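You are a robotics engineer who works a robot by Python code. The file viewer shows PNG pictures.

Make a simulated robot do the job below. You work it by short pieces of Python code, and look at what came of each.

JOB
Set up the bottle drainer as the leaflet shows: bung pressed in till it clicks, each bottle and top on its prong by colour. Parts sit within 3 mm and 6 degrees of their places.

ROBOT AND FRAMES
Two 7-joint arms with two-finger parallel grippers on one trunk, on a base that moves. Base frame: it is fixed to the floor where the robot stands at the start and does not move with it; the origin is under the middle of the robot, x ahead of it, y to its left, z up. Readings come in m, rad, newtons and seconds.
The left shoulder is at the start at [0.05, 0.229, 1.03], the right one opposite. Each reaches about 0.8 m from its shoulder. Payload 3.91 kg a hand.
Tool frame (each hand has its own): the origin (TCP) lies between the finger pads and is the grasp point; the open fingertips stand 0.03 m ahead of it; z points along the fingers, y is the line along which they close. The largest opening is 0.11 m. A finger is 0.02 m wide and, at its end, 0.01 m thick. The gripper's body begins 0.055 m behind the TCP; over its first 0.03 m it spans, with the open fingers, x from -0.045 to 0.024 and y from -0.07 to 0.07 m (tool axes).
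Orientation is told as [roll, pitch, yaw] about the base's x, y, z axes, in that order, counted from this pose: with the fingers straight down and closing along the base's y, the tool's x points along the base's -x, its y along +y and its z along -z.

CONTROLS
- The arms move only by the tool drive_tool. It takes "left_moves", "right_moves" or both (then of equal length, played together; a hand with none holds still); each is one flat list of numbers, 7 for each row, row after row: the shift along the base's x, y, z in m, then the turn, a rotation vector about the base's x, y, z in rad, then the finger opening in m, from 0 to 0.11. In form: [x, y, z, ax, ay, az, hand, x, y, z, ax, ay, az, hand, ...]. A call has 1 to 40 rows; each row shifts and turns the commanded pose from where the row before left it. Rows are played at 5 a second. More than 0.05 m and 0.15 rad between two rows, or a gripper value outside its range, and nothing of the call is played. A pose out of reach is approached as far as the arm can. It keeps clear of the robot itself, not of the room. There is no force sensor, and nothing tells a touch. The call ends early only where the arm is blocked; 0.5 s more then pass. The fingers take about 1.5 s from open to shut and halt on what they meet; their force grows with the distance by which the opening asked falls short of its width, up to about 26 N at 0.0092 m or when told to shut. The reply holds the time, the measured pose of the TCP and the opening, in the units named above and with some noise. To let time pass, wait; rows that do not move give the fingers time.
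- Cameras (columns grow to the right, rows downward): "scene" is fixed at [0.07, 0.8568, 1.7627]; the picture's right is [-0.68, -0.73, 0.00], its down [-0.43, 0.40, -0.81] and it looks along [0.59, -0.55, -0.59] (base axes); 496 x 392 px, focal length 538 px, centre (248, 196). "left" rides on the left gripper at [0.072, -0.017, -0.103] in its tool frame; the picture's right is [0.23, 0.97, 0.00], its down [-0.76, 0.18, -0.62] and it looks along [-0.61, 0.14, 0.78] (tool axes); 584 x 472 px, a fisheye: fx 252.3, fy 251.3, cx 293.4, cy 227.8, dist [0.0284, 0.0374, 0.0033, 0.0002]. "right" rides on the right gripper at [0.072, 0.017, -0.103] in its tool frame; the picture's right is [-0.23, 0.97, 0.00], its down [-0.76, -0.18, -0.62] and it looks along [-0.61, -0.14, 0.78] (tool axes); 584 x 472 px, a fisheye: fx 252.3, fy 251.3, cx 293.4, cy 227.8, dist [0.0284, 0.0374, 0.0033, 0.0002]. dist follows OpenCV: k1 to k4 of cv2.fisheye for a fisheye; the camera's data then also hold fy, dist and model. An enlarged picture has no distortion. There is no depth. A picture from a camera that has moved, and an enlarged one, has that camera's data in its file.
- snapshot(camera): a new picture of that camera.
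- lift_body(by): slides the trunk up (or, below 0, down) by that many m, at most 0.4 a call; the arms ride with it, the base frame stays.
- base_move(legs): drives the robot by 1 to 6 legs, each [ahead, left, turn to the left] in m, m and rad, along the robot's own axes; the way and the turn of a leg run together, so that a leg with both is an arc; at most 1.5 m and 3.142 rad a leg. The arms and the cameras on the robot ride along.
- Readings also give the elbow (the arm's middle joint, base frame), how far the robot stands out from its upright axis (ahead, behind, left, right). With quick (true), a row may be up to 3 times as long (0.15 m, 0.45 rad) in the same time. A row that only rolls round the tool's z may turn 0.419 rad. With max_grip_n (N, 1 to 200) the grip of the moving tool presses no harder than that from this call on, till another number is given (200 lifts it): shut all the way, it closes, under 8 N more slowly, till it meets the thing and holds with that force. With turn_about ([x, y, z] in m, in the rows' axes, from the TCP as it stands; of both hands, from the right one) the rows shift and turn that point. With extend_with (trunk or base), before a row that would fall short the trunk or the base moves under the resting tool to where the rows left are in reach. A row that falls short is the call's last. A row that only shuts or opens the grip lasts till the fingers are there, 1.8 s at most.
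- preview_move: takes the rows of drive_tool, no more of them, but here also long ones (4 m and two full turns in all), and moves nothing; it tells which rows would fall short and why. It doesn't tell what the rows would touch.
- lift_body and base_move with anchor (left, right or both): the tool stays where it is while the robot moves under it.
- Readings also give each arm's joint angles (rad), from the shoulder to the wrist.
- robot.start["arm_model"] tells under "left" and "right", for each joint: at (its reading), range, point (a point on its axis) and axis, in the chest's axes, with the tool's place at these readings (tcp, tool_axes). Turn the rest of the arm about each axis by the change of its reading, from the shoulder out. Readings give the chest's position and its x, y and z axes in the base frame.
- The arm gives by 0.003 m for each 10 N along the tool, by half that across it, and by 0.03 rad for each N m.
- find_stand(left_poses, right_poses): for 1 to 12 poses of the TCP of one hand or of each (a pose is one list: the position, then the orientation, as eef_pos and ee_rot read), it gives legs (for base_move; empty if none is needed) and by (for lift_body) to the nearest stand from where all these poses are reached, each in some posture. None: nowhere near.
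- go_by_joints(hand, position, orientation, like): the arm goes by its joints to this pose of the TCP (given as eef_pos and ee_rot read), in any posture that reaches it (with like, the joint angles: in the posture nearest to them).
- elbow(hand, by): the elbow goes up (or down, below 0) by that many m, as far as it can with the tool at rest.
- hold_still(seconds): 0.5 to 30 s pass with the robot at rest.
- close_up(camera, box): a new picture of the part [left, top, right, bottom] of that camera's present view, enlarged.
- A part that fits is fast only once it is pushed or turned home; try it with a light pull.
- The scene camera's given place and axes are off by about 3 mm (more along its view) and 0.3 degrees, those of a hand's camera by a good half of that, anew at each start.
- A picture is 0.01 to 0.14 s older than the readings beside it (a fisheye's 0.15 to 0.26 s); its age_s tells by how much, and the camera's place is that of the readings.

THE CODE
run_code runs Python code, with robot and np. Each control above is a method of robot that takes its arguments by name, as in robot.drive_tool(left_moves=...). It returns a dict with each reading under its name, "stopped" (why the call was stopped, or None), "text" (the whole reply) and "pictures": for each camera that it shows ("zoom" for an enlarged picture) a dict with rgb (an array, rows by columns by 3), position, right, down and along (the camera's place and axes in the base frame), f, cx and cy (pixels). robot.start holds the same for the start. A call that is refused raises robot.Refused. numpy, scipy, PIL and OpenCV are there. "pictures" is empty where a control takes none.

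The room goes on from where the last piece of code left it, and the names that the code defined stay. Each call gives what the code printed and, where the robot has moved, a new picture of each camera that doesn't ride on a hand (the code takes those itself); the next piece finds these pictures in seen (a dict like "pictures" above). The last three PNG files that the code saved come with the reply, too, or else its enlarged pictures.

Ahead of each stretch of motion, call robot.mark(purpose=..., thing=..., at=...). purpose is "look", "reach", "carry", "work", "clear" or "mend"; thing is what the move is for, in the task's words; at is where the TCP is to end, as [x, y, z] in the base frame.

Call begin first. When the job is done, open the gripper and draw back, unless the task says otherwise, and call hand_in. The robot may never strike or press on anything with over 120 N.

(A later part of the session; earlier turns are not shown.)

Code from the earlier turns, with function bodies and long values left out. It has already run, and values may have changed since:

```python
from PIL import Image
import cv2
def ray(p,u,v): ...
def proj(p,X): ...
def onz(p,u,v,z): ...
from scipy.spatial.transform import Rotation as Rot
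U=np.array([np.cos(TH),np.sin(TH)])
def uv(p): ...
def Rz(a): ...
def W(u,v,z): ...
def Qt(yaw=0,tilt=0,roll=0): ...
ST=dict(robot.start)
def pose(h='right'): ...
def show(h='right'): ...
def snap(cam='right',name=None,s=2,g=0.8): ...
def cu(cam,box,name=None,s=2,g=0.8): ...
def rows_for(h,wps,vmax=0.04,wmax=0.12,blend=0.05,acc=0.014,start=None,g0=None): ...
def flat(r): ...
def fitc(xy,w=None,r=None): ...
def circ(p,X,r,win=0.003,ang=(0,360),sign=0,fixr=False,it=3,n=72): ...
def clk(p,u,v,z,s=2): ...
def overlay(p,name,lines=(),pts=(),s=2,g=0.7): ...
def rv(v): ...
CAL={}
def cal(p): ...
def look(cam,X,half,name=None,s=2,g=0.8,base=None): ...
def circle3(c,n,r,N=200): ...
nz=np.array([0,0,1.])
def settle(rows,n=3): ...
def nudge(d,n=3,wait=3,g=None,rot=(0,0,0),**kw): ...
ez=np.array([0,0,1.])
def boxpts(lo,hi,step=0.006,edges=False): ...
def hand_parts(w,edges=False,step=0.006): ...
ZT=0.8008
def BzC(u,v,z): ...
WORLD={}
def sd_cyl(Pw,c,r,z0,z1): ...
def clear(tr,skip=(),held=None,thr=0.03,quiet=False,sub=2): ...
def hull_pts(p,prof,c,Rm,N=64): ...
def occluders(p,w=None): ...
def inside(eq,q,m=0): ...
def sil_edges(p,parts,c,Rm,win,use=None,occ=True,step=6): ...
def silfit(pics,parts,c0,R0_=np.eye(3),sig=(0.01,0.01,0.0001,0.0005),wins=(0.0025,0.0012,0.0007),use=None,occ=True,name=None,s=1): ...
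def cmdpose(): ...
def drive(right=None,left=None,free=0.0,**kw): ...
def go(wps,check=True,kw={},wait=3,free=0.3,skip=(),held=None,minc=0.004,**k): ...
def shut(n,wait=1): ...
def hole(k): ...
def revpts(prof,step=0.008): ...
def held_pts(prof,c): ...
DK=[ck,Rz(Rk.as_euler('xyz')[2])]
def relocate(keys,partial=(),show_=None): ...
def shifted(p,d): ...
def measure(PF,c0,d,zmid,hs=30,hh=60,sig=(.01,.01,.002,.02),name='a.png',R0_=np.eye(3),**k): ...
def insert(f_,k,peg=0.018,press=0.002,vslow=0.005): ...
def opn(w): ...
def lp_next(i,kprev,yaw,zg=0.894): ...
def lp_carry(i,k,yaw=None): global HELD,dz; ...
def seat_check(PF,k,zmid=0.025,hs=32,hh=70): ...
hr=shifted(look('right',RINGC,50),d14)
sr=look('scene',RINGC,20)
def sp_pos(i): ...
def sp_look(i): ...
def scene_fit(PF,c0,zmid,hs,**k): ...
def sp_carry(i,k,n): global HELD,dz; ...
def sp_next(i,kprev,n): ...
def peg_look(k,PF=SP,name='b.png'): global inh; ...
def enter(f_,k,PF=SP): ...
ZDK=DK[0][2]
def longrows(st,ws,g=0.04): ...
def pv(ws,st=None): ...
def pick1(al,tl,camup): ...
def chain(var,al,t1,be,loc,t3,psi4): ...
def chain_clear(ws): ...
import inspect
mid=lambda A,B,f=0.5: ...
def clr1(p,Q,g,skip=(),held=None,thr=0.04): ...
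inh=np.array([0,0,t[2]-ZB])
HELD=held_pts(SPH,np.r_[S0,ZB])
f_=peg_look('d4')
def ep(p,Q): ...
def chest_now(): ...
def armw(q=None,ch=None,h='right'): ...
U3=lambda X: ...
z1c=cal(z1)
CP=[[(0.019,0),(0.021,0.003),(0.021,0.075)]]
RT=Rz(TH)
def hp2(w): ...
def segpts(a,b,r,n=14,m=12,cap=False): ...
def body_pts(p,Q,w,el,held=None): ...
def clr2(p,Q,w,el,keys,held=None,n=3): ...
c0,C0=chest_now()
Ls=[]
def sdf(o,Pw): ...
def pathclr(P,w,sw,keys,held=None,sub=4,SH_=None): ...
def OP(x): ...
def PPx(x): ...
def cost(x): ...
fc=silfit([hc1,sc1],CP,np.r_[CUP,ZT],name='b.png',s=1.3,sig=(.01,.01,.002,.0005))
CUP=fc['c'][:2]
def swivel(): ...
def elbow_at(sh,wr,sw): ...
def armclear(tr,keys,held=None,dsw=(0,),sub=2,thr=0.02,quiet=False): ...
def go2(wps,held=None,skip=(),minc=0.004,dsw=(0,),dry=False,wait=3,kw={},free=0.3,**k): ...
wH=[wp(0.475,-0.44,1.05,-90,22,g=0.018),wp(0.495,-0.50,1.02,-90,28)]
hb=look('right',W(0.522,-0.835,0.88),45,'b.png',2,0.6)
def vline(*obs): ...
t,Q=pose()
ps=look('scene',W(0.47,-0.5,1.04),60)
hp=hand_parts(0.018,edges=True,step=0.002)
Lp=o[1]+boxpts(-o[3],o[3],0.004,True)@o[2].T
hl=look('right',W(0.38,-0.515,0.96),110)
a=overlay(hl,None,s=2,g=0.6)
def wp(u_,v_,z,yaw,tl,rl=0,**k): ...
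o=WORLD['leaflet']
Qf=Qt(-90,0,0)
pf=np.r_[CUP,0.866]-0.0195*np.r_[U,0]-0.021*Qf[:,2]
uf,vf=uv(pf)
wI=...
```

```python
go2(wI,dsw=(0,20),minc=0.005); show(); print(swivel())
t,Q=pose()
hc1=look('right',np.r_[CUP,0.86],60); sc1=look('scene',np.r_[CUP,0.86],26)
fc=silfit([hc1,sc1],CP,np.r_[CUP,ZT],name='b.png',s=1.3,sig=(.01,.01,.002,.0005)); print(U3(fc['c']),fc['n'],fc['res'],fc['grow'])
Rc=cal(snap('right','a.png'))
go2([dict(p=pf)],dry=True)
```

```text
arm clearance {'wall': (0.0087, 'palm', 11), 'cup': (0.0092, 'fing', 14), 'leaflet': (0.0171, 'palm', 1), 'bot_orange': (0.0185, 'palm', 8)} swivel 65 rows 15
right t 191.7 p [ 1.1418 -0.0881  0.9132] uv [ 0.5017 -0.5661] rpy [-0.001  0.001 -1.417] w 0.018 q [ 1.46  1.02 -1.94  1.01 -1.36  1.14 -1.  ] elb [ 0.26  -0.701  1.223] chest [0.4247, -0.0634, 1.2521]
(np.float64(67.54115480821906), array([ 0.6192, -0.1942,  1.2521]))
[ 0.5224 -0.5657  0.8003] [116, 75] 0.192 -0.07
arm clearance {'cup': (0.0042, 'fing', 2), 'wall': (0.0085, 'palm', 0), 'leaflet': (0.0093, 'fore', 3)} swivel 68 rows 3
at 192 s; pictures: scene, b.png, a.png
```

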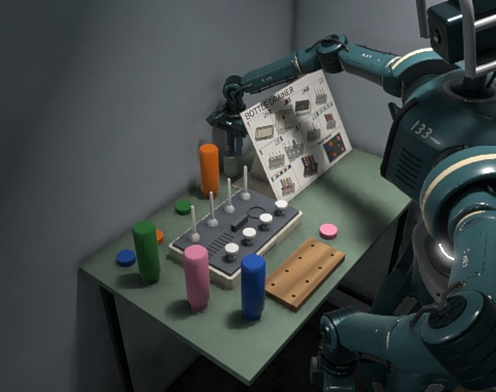

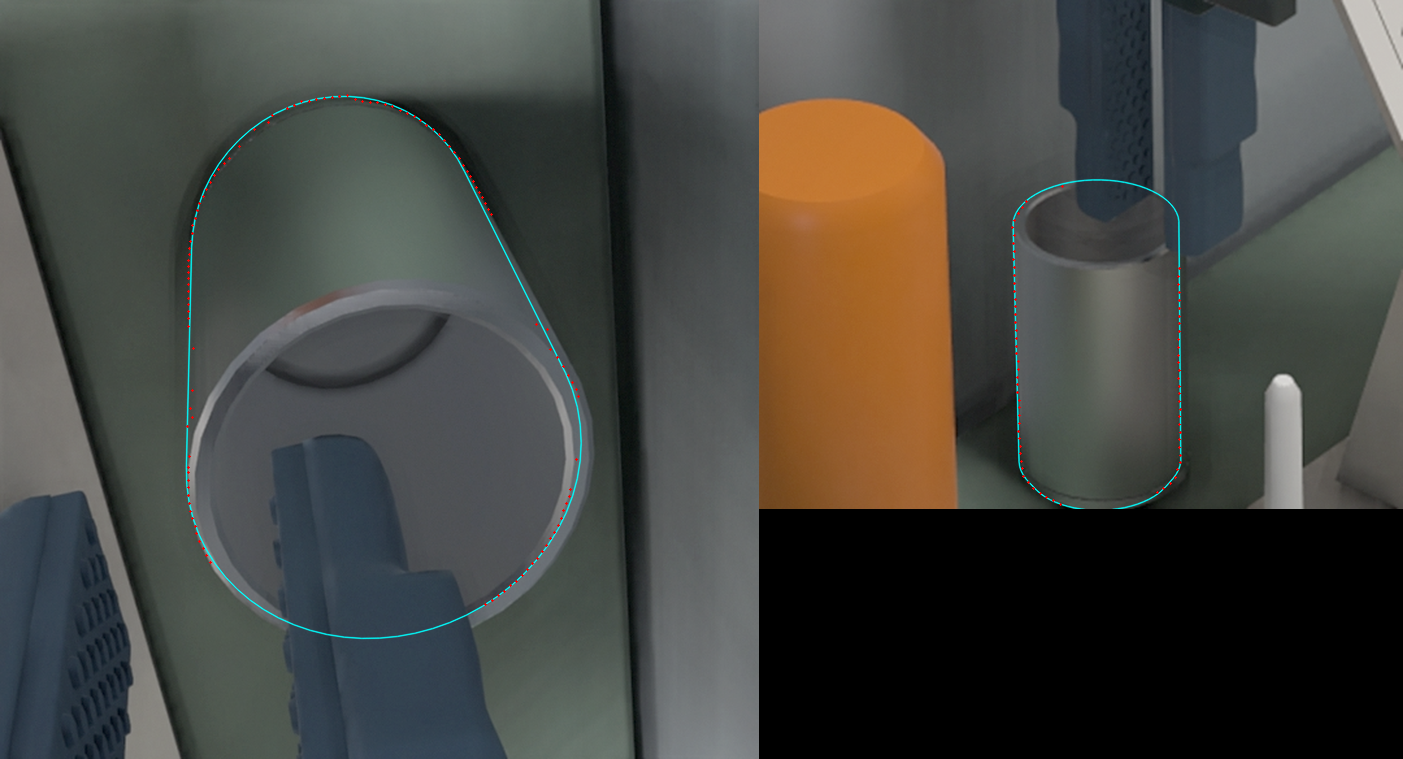

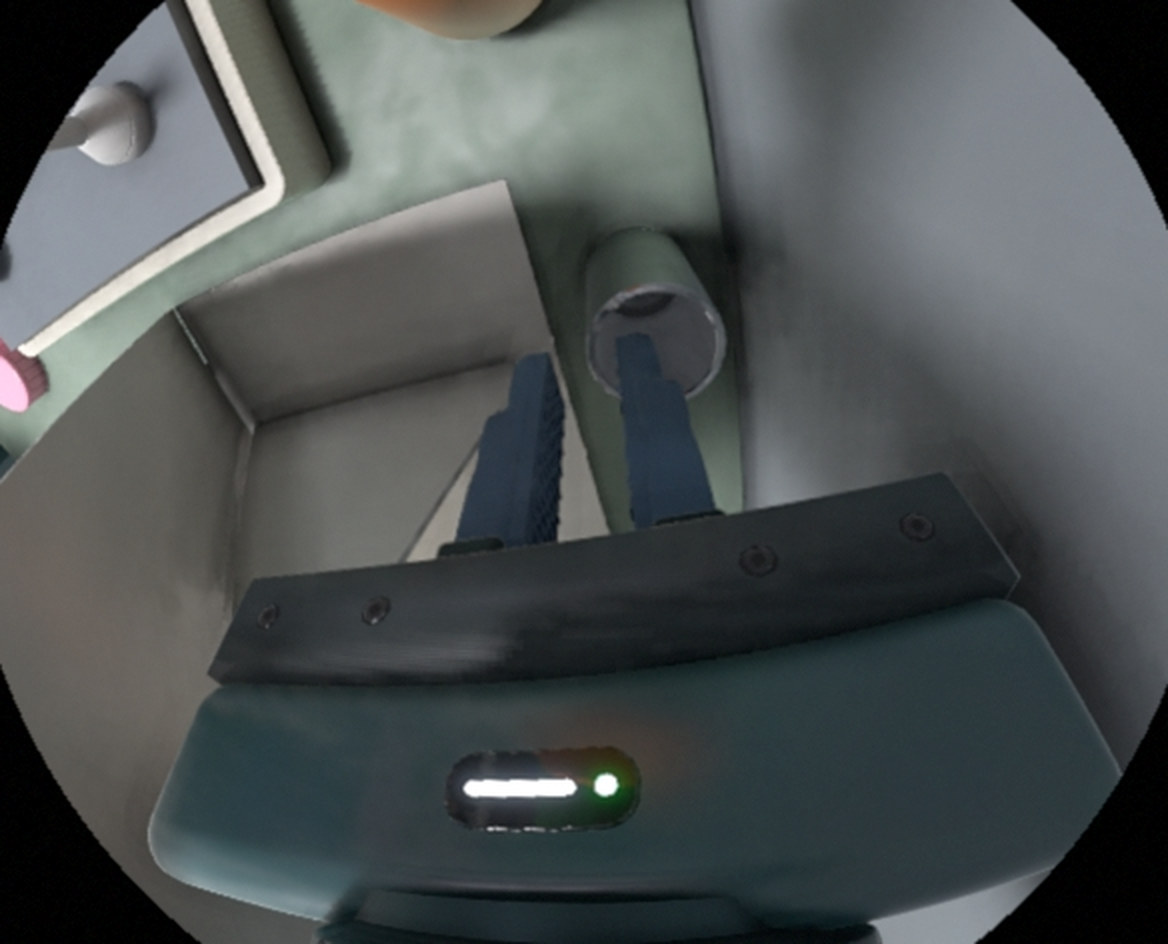

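```python
CP=[[(0.0195,0),(0.0215,0.002),(0.0215,0.075)]]
CUP=W(0.5226,-0.5660,0)[:2]; WORLD['cup']=('tube',CUP,0.0215,ZT,0.8758)
pf=W(0.5026,-0.566,0.887)
go2([dict(p=pf,v=0.012)],minc=0.002,wait=2); show(); print(swivel(),(pose()[0]-cmdpose()[0])*1e3)
if np.linalg.norm(pose()[0]-pf)>0.003: raise RuntimeError('short')
shut(16,wait=2); show()
t,Q=pose()
hc1=look('right',np.r_[CUP,0.85],70); sc1=look('scene',np.r_[CUP,0.85],26)
fc=silfit([hc1,sc1],CP,np.r_[CUP,ZT],name='b.png',s=1.3,sig=(.01,.01,.002,.03)); print(U3(fc['c']),np.degrees(fc['R'][:2,2]),fc['n'],fc['res'],fc['grow'],'in hand',Q.T@(fc['c']-t))
_=look('scene',W(0.47,-0.56,1.04),50,'a.png')
```

```text
arm clearance {'cup': (0.0031, 'fing', 1), 'wall': (0.0074, 'palm', 3), 'leaflet': (0.0098, 'fore', 3)} swivel 68 rows 3
right t 192.8 p [ 1.142  -0.0874  0.8881] uv [ 0.502  -0.5655] rpy [-0.001  0.001 -1.417] w 0.0162 q [ 1.39  0.98 -1.93  0.95 -1.34  1.1  -1.03] elb [ 0.262 -0.688  1.21 ] chest [0.4246, -0.0634, 1.2521]
(np.float64(65.59348740818935), array([ 0.6191, -0.1942,  1.2521])) [-0.4715  0.3126  0.77  ]
right t 194.2 p [ 1.1421 -0.0874  0.8881] uv [ 0.5021 -0.5655] rpy [-0.001  0.001 -1.417] w 0.0042 q [ 1.39  0.98 -1.93  0.95 -1.34  1.1  -1.03] elb [ 0.259 -0.69   1.212] chest [0.4247, -0.0634, 1.2521]
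[ 0.5214 -0.5657  0.7998] [0.1678 0.0959] [135, 64] 0.102 0.39 in hand [-0.0003  0.0194  0.0883]
at 194 s; pictures: scene, b.png, a.png
```

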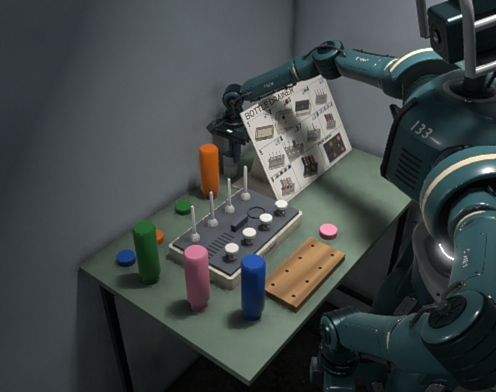

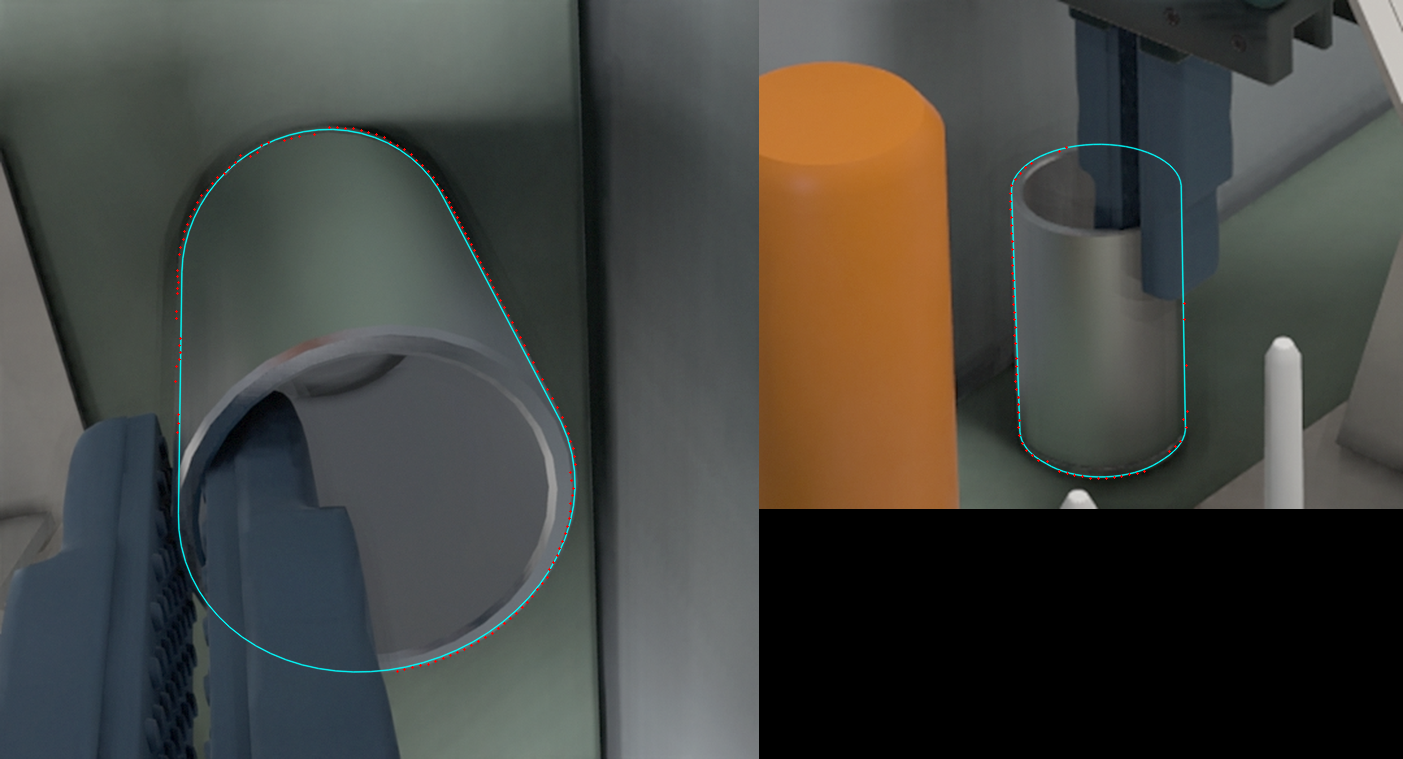

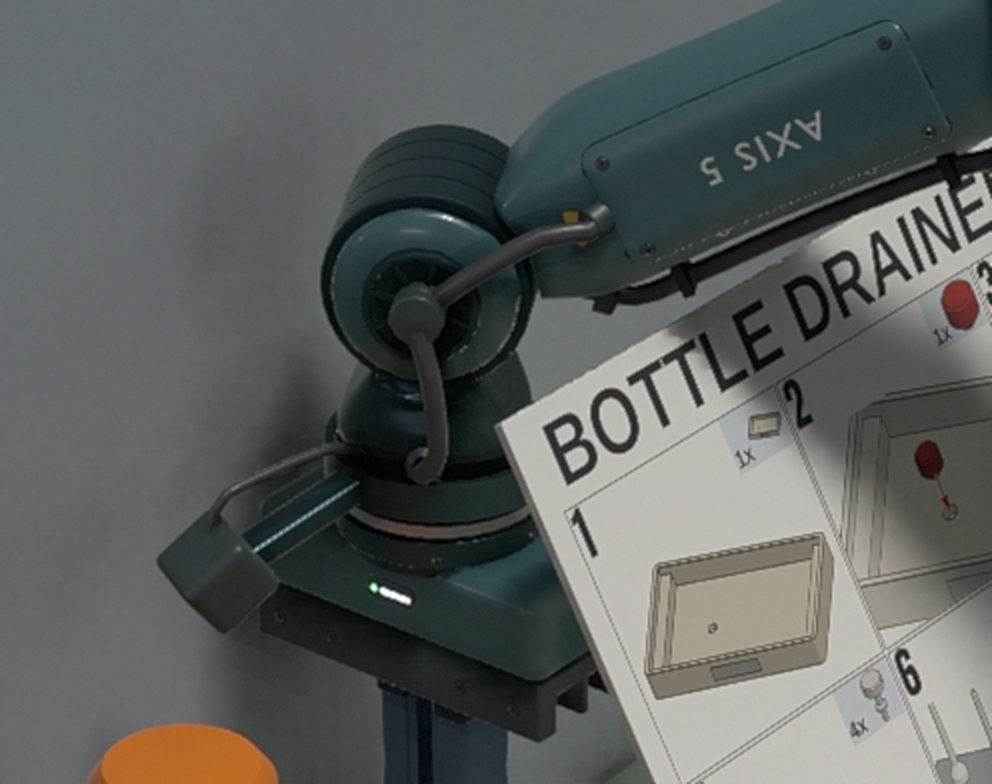

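```python
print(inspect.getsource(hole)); print(DK)
RING=np.array(DK[0])+Rz(DK[1] if abs(DK[1])<1 else np.radians(DK[1]))@[-0.005,-0.074,0]; print(U3(RING))
inh=Q.T@(fc['c']-t); HELD=(fc['c']+revpts([(0.0215,0),(0.0215,0.075)])-t)@Q
WORLD.pop('cup')
Qr=Qt(-90,0); Gr=RING+[0,0,0.012]-Qr@inh
wO=[wp(0.5015,-0.566,0.914,-90,0,v=0.018,b=0.012),wp(0.501,-0.517,0.925,-90,5,b=0.008,v=0.02),wp(0.500,-0.500,0.946,-90,15,b=0.01,v=0.02),wp(0.497,-0.502,0.985,-90,24,b=0.02,v=0.025),
    wp(0.492,-0.488,1.06,-90,14,b=0.03),wp(0.44,-0.44,1.09,-90,0,b=0.04),dict(p=np.r_[Gr[:2],1.07],Q=Qr,b=0.04),dict(p=Gr+[0,0,0.03],b=0.01),dict(p=Gr,v=0.015)]
robot.mark(purpose='carry',thing='cup',at=list(map(float,Gr-[0,0,0.012])))
go2(wO,held=HELD,skip=('table','stand'),minc=0.006,dsw=(0,)); show()
t,Q=pose(); c0=t+Q@inh
hr=look('right',RING+[0,0,0.02],55); sr=look('scene',RING+[0,0,0.03],26)
f_=silfit([hr,sr],CP,c0,name='a.png',s=1.3,sig=(.005,.005,.002,.03)); print((f_['c']-RING)*1e3,np.degrees(f_['R'][:2,2]),f_['n'],f_['res'],f_['grow'],'in hand',Q.T@(f_['c']-t))
Ls=[circle3(RING+[0,0,0.006],nz,0.0225),circle3(RING+[0,0,0.006],nz,0.0255),circle3(RING,nz,0.0225)]
Image.fromarray(np.hstack([overlay(hr,None,Ls,s=1.5,g=0.5),np.pad(overlay(sr,None,Ls,s=2,g=0.5),((0,876-784),(0,0),(0,0)))])).save('b.png')
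```

```text
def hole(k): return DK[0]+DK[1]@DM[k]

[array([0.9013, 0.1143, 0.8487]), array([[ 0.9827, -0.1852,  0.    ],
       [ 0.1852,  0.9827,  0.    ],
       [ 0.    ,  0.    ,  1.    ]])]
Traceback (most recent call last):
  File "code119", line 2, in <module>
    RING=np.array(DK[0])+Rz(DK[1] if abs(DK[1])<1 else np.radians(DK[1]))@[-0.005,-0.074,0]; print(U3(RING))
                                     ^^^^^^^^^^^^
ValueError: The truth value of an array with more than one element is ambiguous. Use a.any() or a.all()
at 194 s; pictures: none, as the robot has not moved
```

```python
RING=DK[0]+DK[1]@[-0.005,-0.074,0]; print(U3(RING))
inh=Q.T@(fc['c']-t); HELD=(fc['c']+revpts([(0.0215,0),(0.0215,0.075)])-t)@Q
WORLD.pop('cup')
Qr=Qt(-90,0); Gr=RING+[0,0,0.012]-Qr@inh
wO=[wp(0.5015,-0.566,0.914,-90,0,v=0.018,b=0.012),wp(0.501,-0.517,0.925,-90,5,b=0.008,v=0.02),wp(0.500,-0.500,0.946,-90,15,b=0.01,v=0.02),wp(0.497,-0.502,0.985,-90,24,b=0.02,v=0.025),
    wp(0.492,-0.488,1.06,-90,14,b=0.03),wp(0.44,-0.44,1.09,-90,0,b=0.04),dict(p=np.r_[Gr[:2],1.07],Q=Qr,b=0.04),dict(p=Gr+[0,0,0.03],b=0.01),dict(p=Gr,v=0.015)]
robot.mark(purpose='carry',thing='cup',at=list(map(float,Gr-[0,0,0.012])))
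go2(wO,held=HELD,skip=('table','stand'),minc=0.006,dsw=(0,)); show()
t,Q=pose(); c0=t+Q@inh
hr=look('right',RING+[0,0,0.02],55); sr=look('scene',RING+[0,0,0.03],26)
f_=silfit([hr,sr],CP,c0,name='a.png',s=1.3,sig=(.005,.005,.002,.03)); print((f_['c']-RING)*1e3,np.degrees(f_['R'][:2,2]),f_['n'],f_['res'],f_['grow'],'in hand',Q.T@(f_['c']-t))
Ls=[circle3(RING+[0,0,0.006],nz,0.0225),circle3(RING+[0,0,0.006],nz,0.0255),circle3(RING,nz,0.0225)]
Image.fromarray(np.hstack([overlay(hr,None,Ls,s=1.5,g=0.5),np.pad(overlay(sr,None,Ls,s=2,g=0.5),((0,876-784),(0,0),(0,0)))])).save('b.png')
```

```text
[ 0.2924 -0.4034  0.8487]
arm clearance {'wall': (0.0075, 'palm', 0), 'leaflet': (0.0107, 'fore', 0), 'bot_orange': (0.0113, 'held', 12), 'tray': (0.0126, 'held', 23)} swivel 66 rows 23
right t 199.5 p [0.8912 0.0392 0.9503] uv [ 0.2735 -0.402 ] rpy [-0.001  0.002 -1.414] w 0.0046 q [ 1.64  0.96 -2.04  1.95 -1.69  1.17  0.05] elb [ 0.267 -0.68   1.258] chest [0.4253, -0.0641, 1.2539]
[-0.0086  1.5929 13.6945] [-0.0945 -1.1577] [115, 73] 0.096 0.37 in hand [-0.0001  0.0192  0.0879]
at 200 s; pictures: scene, a.png, b.png
```

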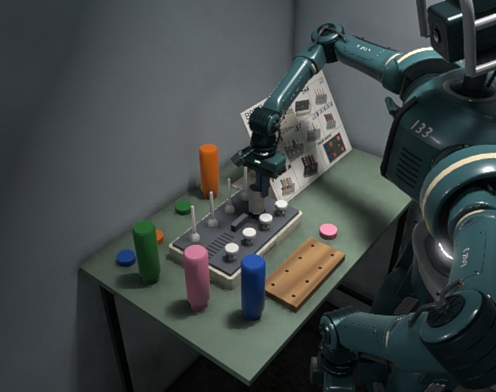

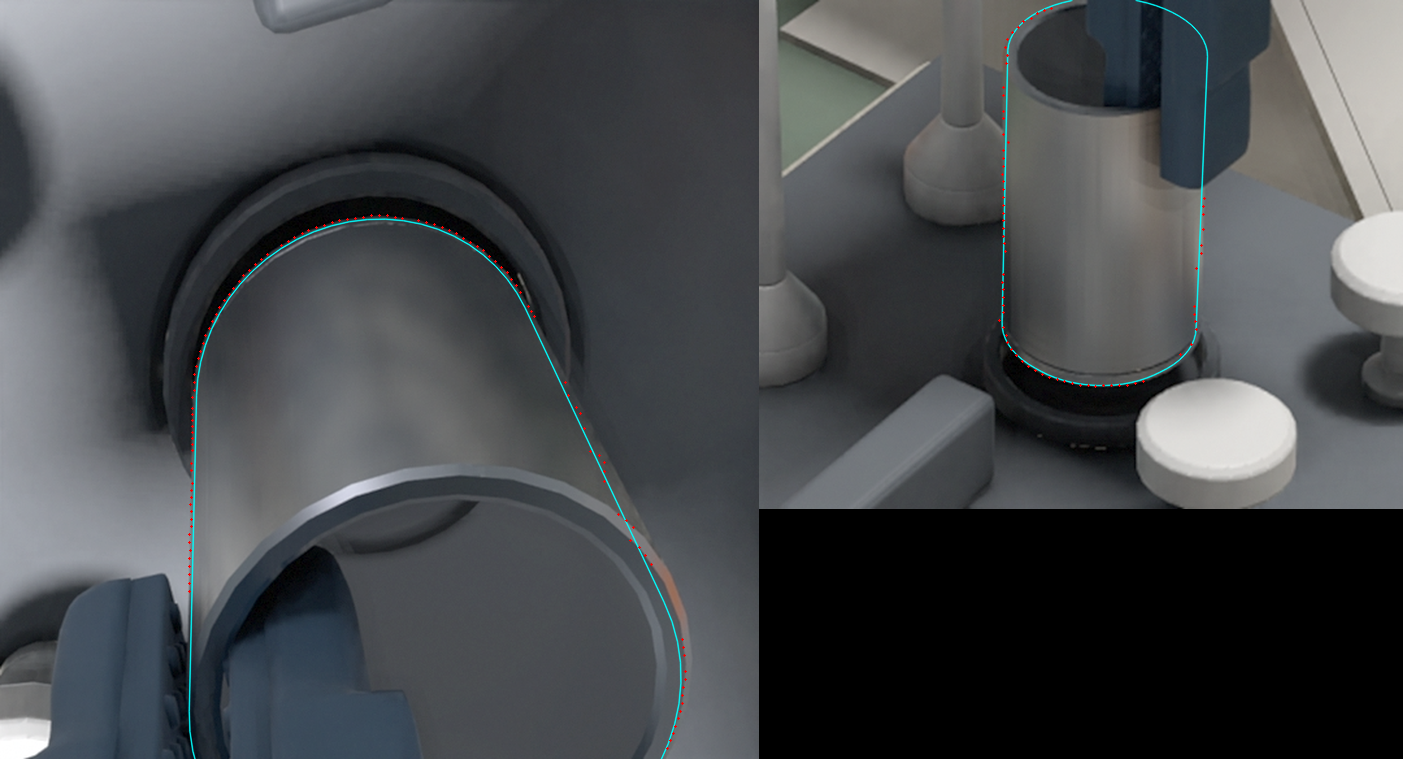

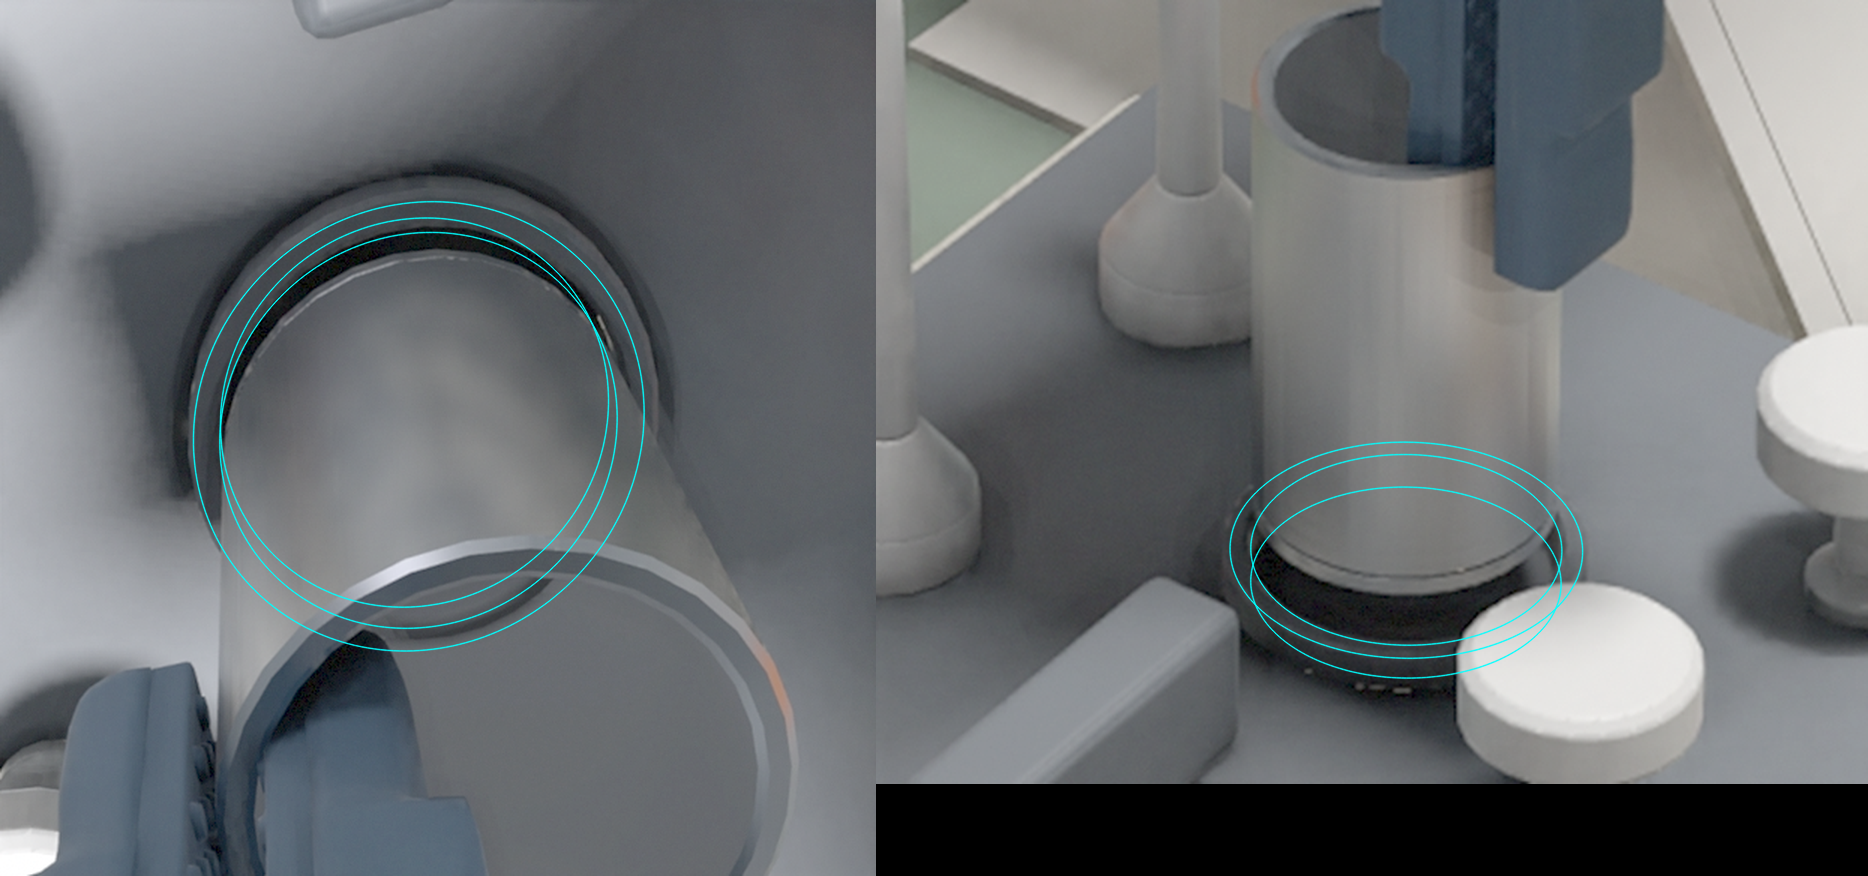

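```python
h2=look('right',RING+[0,0,0.006],34); s2=look('scene',RING+[0,0,0.008],15)
Image.fromarray(np.hstack([overlay(h2,None,s=1.5,g=0.4),np.pad(overlay(s2,None,s=2,g=0.4),((0,876-784),(0,0),(0,0)))])).save('a.png')
Image.fromarray(overlay(cal(cu('right',[170,60,262,152])),None,s=1,g=0.5)).save('b.png') if False else None
print([ (k,U3(v)) for k,v in CAL['X'].items()])
```

```text
[('bung', array([ 0.0381, -0.5056,  0.8198])), ('d0', array([ 0.199 , -0.6179,  0.8209])), ('d1', array([ 0.1987, -0.6918,  0.8209])), ('d2', array([ 0.1985, -0.7659,  0.8209])), ('d4', array([ 0.0771, -0.6176,  0.8209])), ('d5', array([ 0.0768, -0.6916,  0.8209])), ('d6', array([ 0.0766, -0.7654,  0.821 ])), ('d7', array([ 0.0764, -0.8395,  0.8209])), ('dcBL', array([ 0.2356, -0.5721,  0.821 ])), ('dcFL', array([ 0.0457, -0.5723,  0.821 ])), ('h0', array([ 0.3525, -0.2167,  0.8485])), ('h4', array([ 0.2305, -0.2202,  0.8487])), ('h5', array([ 0.2329, -0.2942,  0.8487])), ('h6', array([ 0.2351, -0.3681,  0.8487])), ('hb', array([ 0.2974, -0.2718,  0.8812])), ('kd1', array([ 0.3577, -0.292 ,  0.8634])), ('kd4', array([ 0.2336, -0.2211,  0.8631])), ('kd5', array([ 0.2356, -0.2951,  0.8633])), ('kd6', array([ 0.2375, -0.369 ,  0.8634])), ('l0', array([ 0.11  , -0.23  ,  0.9332])), ('l1', array([ 0.1106, -0.29  ,  0.9332])), ('l2', array([ 0.1112, -0.35  ,  0.9332])), ('l3', array([ 0.1116, -0.4098,  0.9333])), ('leafTL', array([ 0.4364, -0.5127,  1.0644])), ('pcap', array([ 0.1164, -0.4981,  0.8198])), ('s0', array([ 0.0505, -0.2305,  0.8592])), ('s1', array([ 0.0508, -0.2905,  0.8591])), ('s2', array([ 0.0513, -0.3505,  0.8591])), ('s3', array([ 0.0518, -0.4105,  0.859 ])), ('tBL', array([ 0.3895, -0.1692,  0.838 ])), ('tBR', array([ 0.4   , -0.4826,  0.838 ])), ('tFL', array([ 0.1968, -0.1757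,  0.838 ])), ('tFR', array([ 0.2071, -0.4895,  0.838 ])), ('th', array([ 0.2965, -0.2685,  0.8082])), ('wFR', array([ 0.0273, -0.4354,  0.8236]))]
at 200 s; pictures: a.png
```

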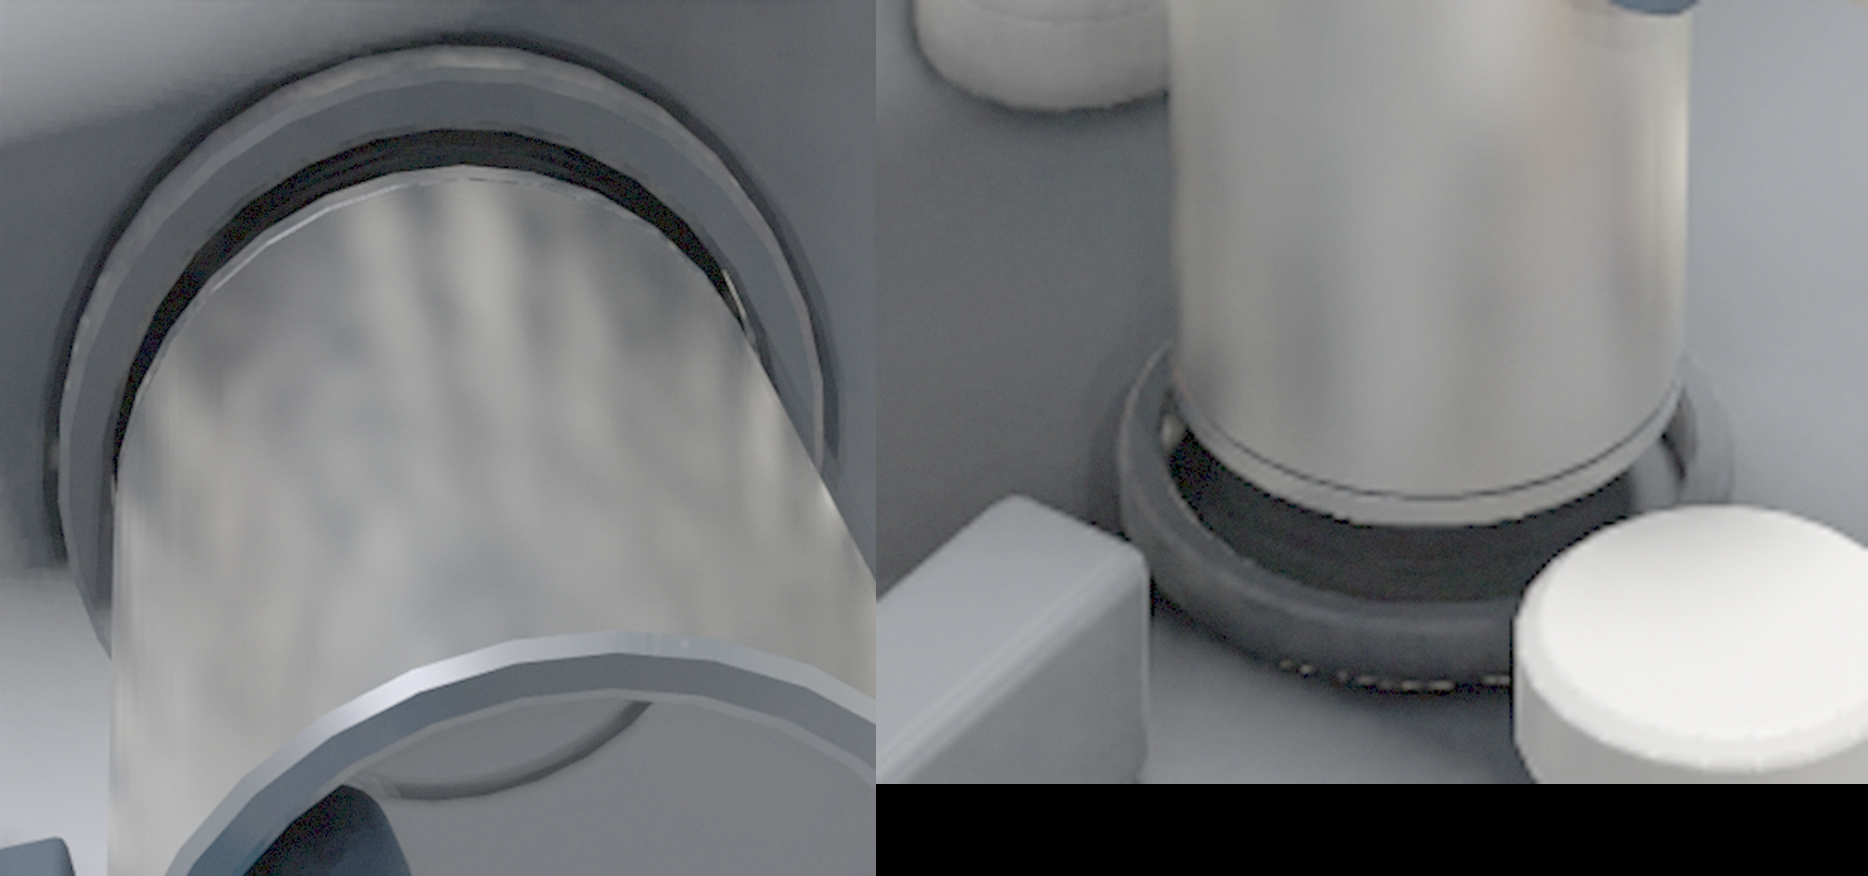

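```python
def fitpts(p,px,z,r=None,s=1.5):
    E=np.array([onz(p,a/s,b/s,z) for a,b in px]); cc,rn,res=fitc(E[:,:2],E[:,:2].mean(0) if r is None else RING[:2],r); return (cc-RING[:2])*1e3,rn*1e3,np.abs(res).max()*1e3
a1=circ(h2,RING+[0,0,0.0],0.0265,win=0.0012,ang=(105,250),it=2); print('outer foot',(a1['X']-RING)*1e3,a1['r'],a1['res'])
a2=circ(h2,RING+[0,0,0.006],0.0222,win=0.0009,ang=(110,240),sign=1,it=2); print('inner top',(a2['X']-RING)*1e3,a2['r'],a2['res'])
for z in (0.0135,0.015):
    a3=circ(h2,RING+[0,0.001,z],0.0215,win=0.0012,ang=(110,240),sign=-1,it=2); print('cup',z,(a3['X']-RING)*1e3,a3['r'],a3['res'])
im=overlay(h2,'a.png',[a1['E'],a2['E'],a3['E']],s=2,g=0.5)
for z in (0.0,):
    b1=circ(s2,RING+[0,0,0.006],0.0225,win=0.0015,ang=(130,200),sign=1,fixr=True,it=2); print('scene inner top',(b1['X']-RING)*1e3,b1['res'])
fr=silfit([h2,s2],[[(0.0265,0),(0.0265,0.0055)]],RING,name='b.png',s=1.3,wins=(0.0012,0.0007)); print((fr['c']-RING)*1e3,fr['n'],fr['res'],fr['grow'])
```

```text
outer foot [ 0.5811 -0.0341  0.    ] 0.02671246775147873 3.846026982189804e-05
inner top [0.5184 0.2399 6.    ] 0.022780216629845935 2.791525034790722e-05
cup 0.0135 [ 0.2394  0.3837 13.5   ] 0.022287602071294016 2.664859929457468e-05
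cup 0.015 [ 0.122   0.9494 15.    ] 0.022110075168166744 2.7536383823880545e-05
scene inner top [ 0.7611 -0.2013  6.    ] 0.00013383356035463062
[0.5584 0.0632 0.0112] [184, 78] 0.06 0.16
at 200 s; pictures: a.png, b.png
```

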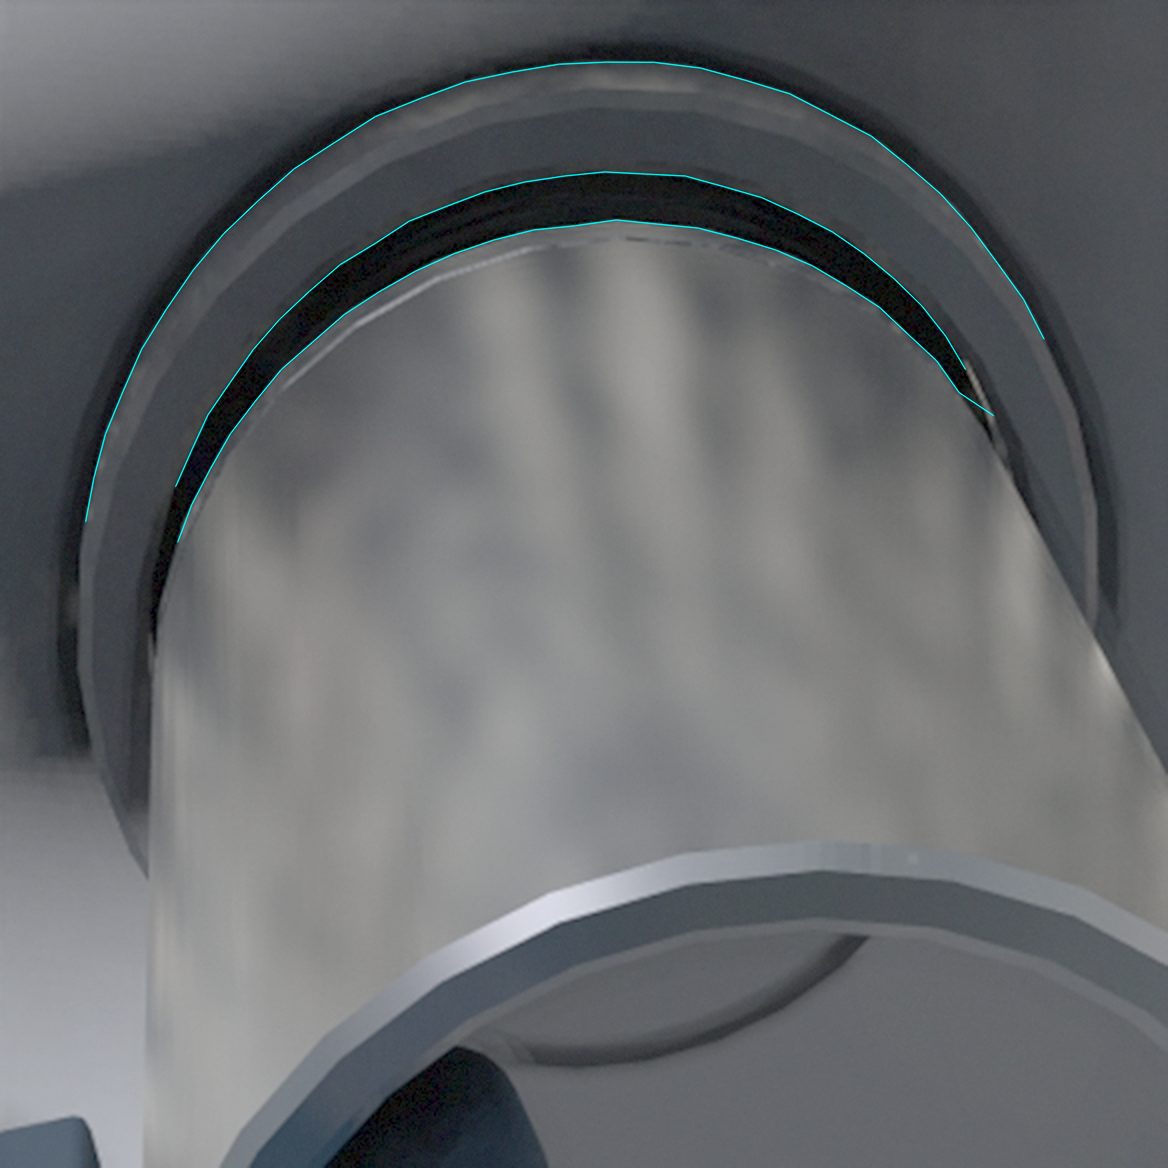

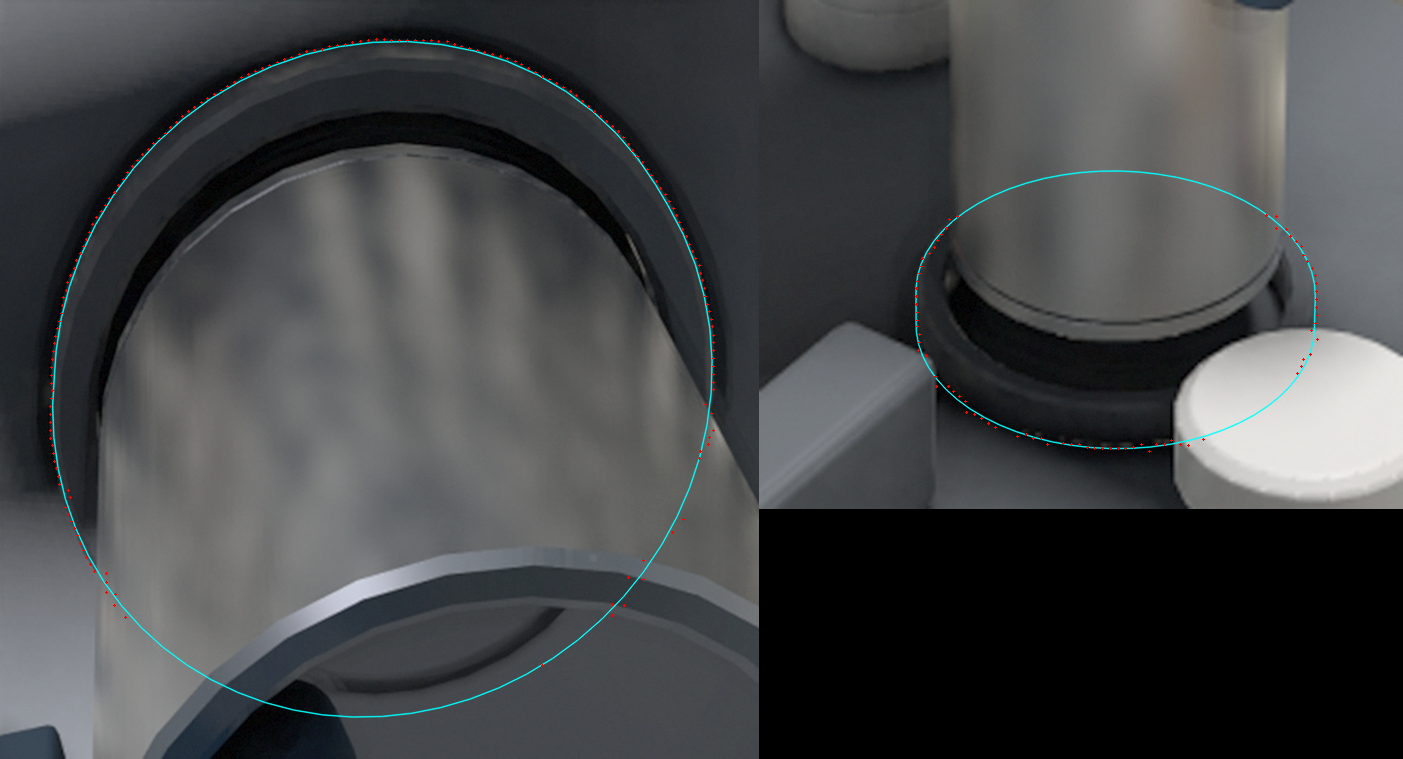

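```python
RING=RING+[0.00055,0.0001,0]
robot.mark(purpose='work',thing='cup',at=list(map(float,pose()[0]-[0,0,0.0135])))
t0=pose()[0]; print((t0-cmdpose()[0])*1e3)
drive(right=settle(np.array([[0.0003,-0.0001,-0.004,0,0,0,0],[0,0,-0.003,0,0,0,0],[0,0,-0.003,0,0,0,0]]),3))
t,Q=pose(); print('went',(t-t0)*1e3,ST['right_gripper_width'])
CP=[[(0.0215,0),(0.022,0.002),(0.022,0.075)]]
h2=look('right',RING+[0,0,0.006],34); s2=look('scene',RING+[0,0,0.008],15)
Image.fromarray(np.hstack([overlay(h2,None,s=1.5,g=0.4),np.pad(overlay(s2,None,s=2,g=0.4),((0,876-784),(0,0),(0,0)))])).save('a.png')
```

```text
[0.2384 0.8467 0.9144]
went [  0.4  -1.2 -11.2] 0.0046
at 201 s; pictures: scene, a.png
```

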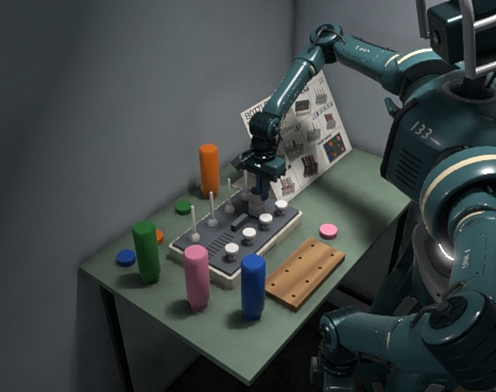

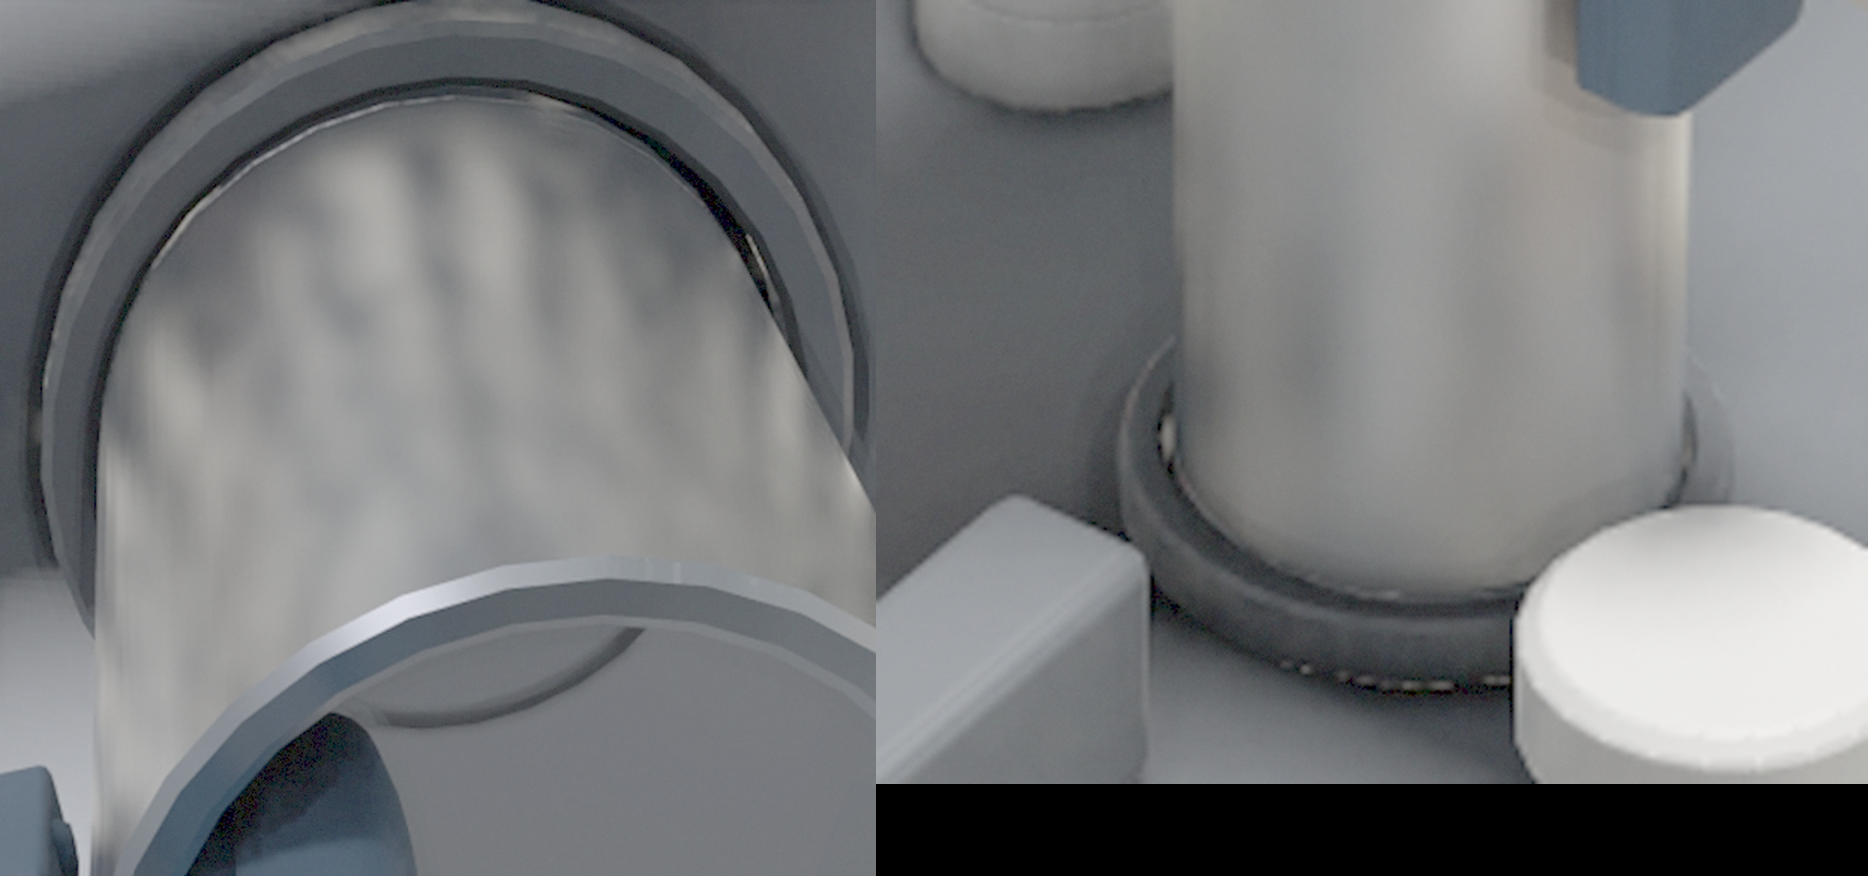

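```python
t0=pose()[0]; rest=t0[2]-inh[2]-ZDK; print('rest',rest*1e3)
nudge([0,0,-(rest+0.001)],n=2,wait=2)
print('went',(pose()[0]-t0)*1e3,(pose()[0]-cmdpose()[0])*1e3)
p,Q=cmdpose()
robot.mark(purpose='clear',thing='cup',at=[float(p[0]),float(p[1]),1.0])
opn(0.018)
WORLD['cup']=('tube',RING[:2],0.022,ZDK,ZDK+0.075)
BR=W(0.522,-0.835,ZT)
robot.mark(purpose='reach',thing='brush',at=list(map(float,W(0.51,-0.83,0.96))))
go2([dict(p=p+[0,0,0.035],v=0.02,b=0.01),wp(0.30,-0.47,1.08,-90,3,b=0.06,g=0.03),wp(0.43,-0.65,1.135,-90,14,b=0.06,g=0.04),wp(0.502,-0.79,1.10,-90,22,g=0.044)],minc=0.002,dsw=(0,15)); show(); print(swivel())
Rc=cal(snap('right','a.png'))
hb=look('right',BR+[0,0,0.10],60,'b.png',2,0.6)
s3=look('scene',RING+[0,0,0.035],26)
f_=silfit([s3],CP,RING,name='c.png',s=2,sig=(.005,.005,.0005,.03)); print((f_['c']-RING)*1e3,np.degrees(f_['R'][:2,2]),f_['n'],f_['res'],f_['grow'])
```

```text
rest 2.106290653794196
went [ 0.1  0.2 -1. ] [ 0.4384 -0.0533  1.8207]
arm clearance {'cup': (0.0051, 'fing', 0), 'wall': (0.008, 'palm', 17), 'leaflet': (0.019, 'fing', 14)} swivel 72 rows 17
right t 206.5 p [ 1.1756 -0.3099  1.0999] uv [ 0.5012 -0.7905] rpy [-0.001 -0.387 -1.416] w 0.0432 q [ 2.01  1.34 -2.08  1.05 -1.82  1.66 -1.29] elb [ 0.207 -0.788  1.28 ] chest [0.4241, -0.0649, 1.2517]
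(np.float64(83.2210386108475), array([ 0.6186, -0.1957,  1.2517]))
[ 3.9581 -3.9823  0.0029] [-5.3126  5.0445] [103] 0.119 -0.06
at 207 s; pictures: scene, a.png, b.png, c.png
```

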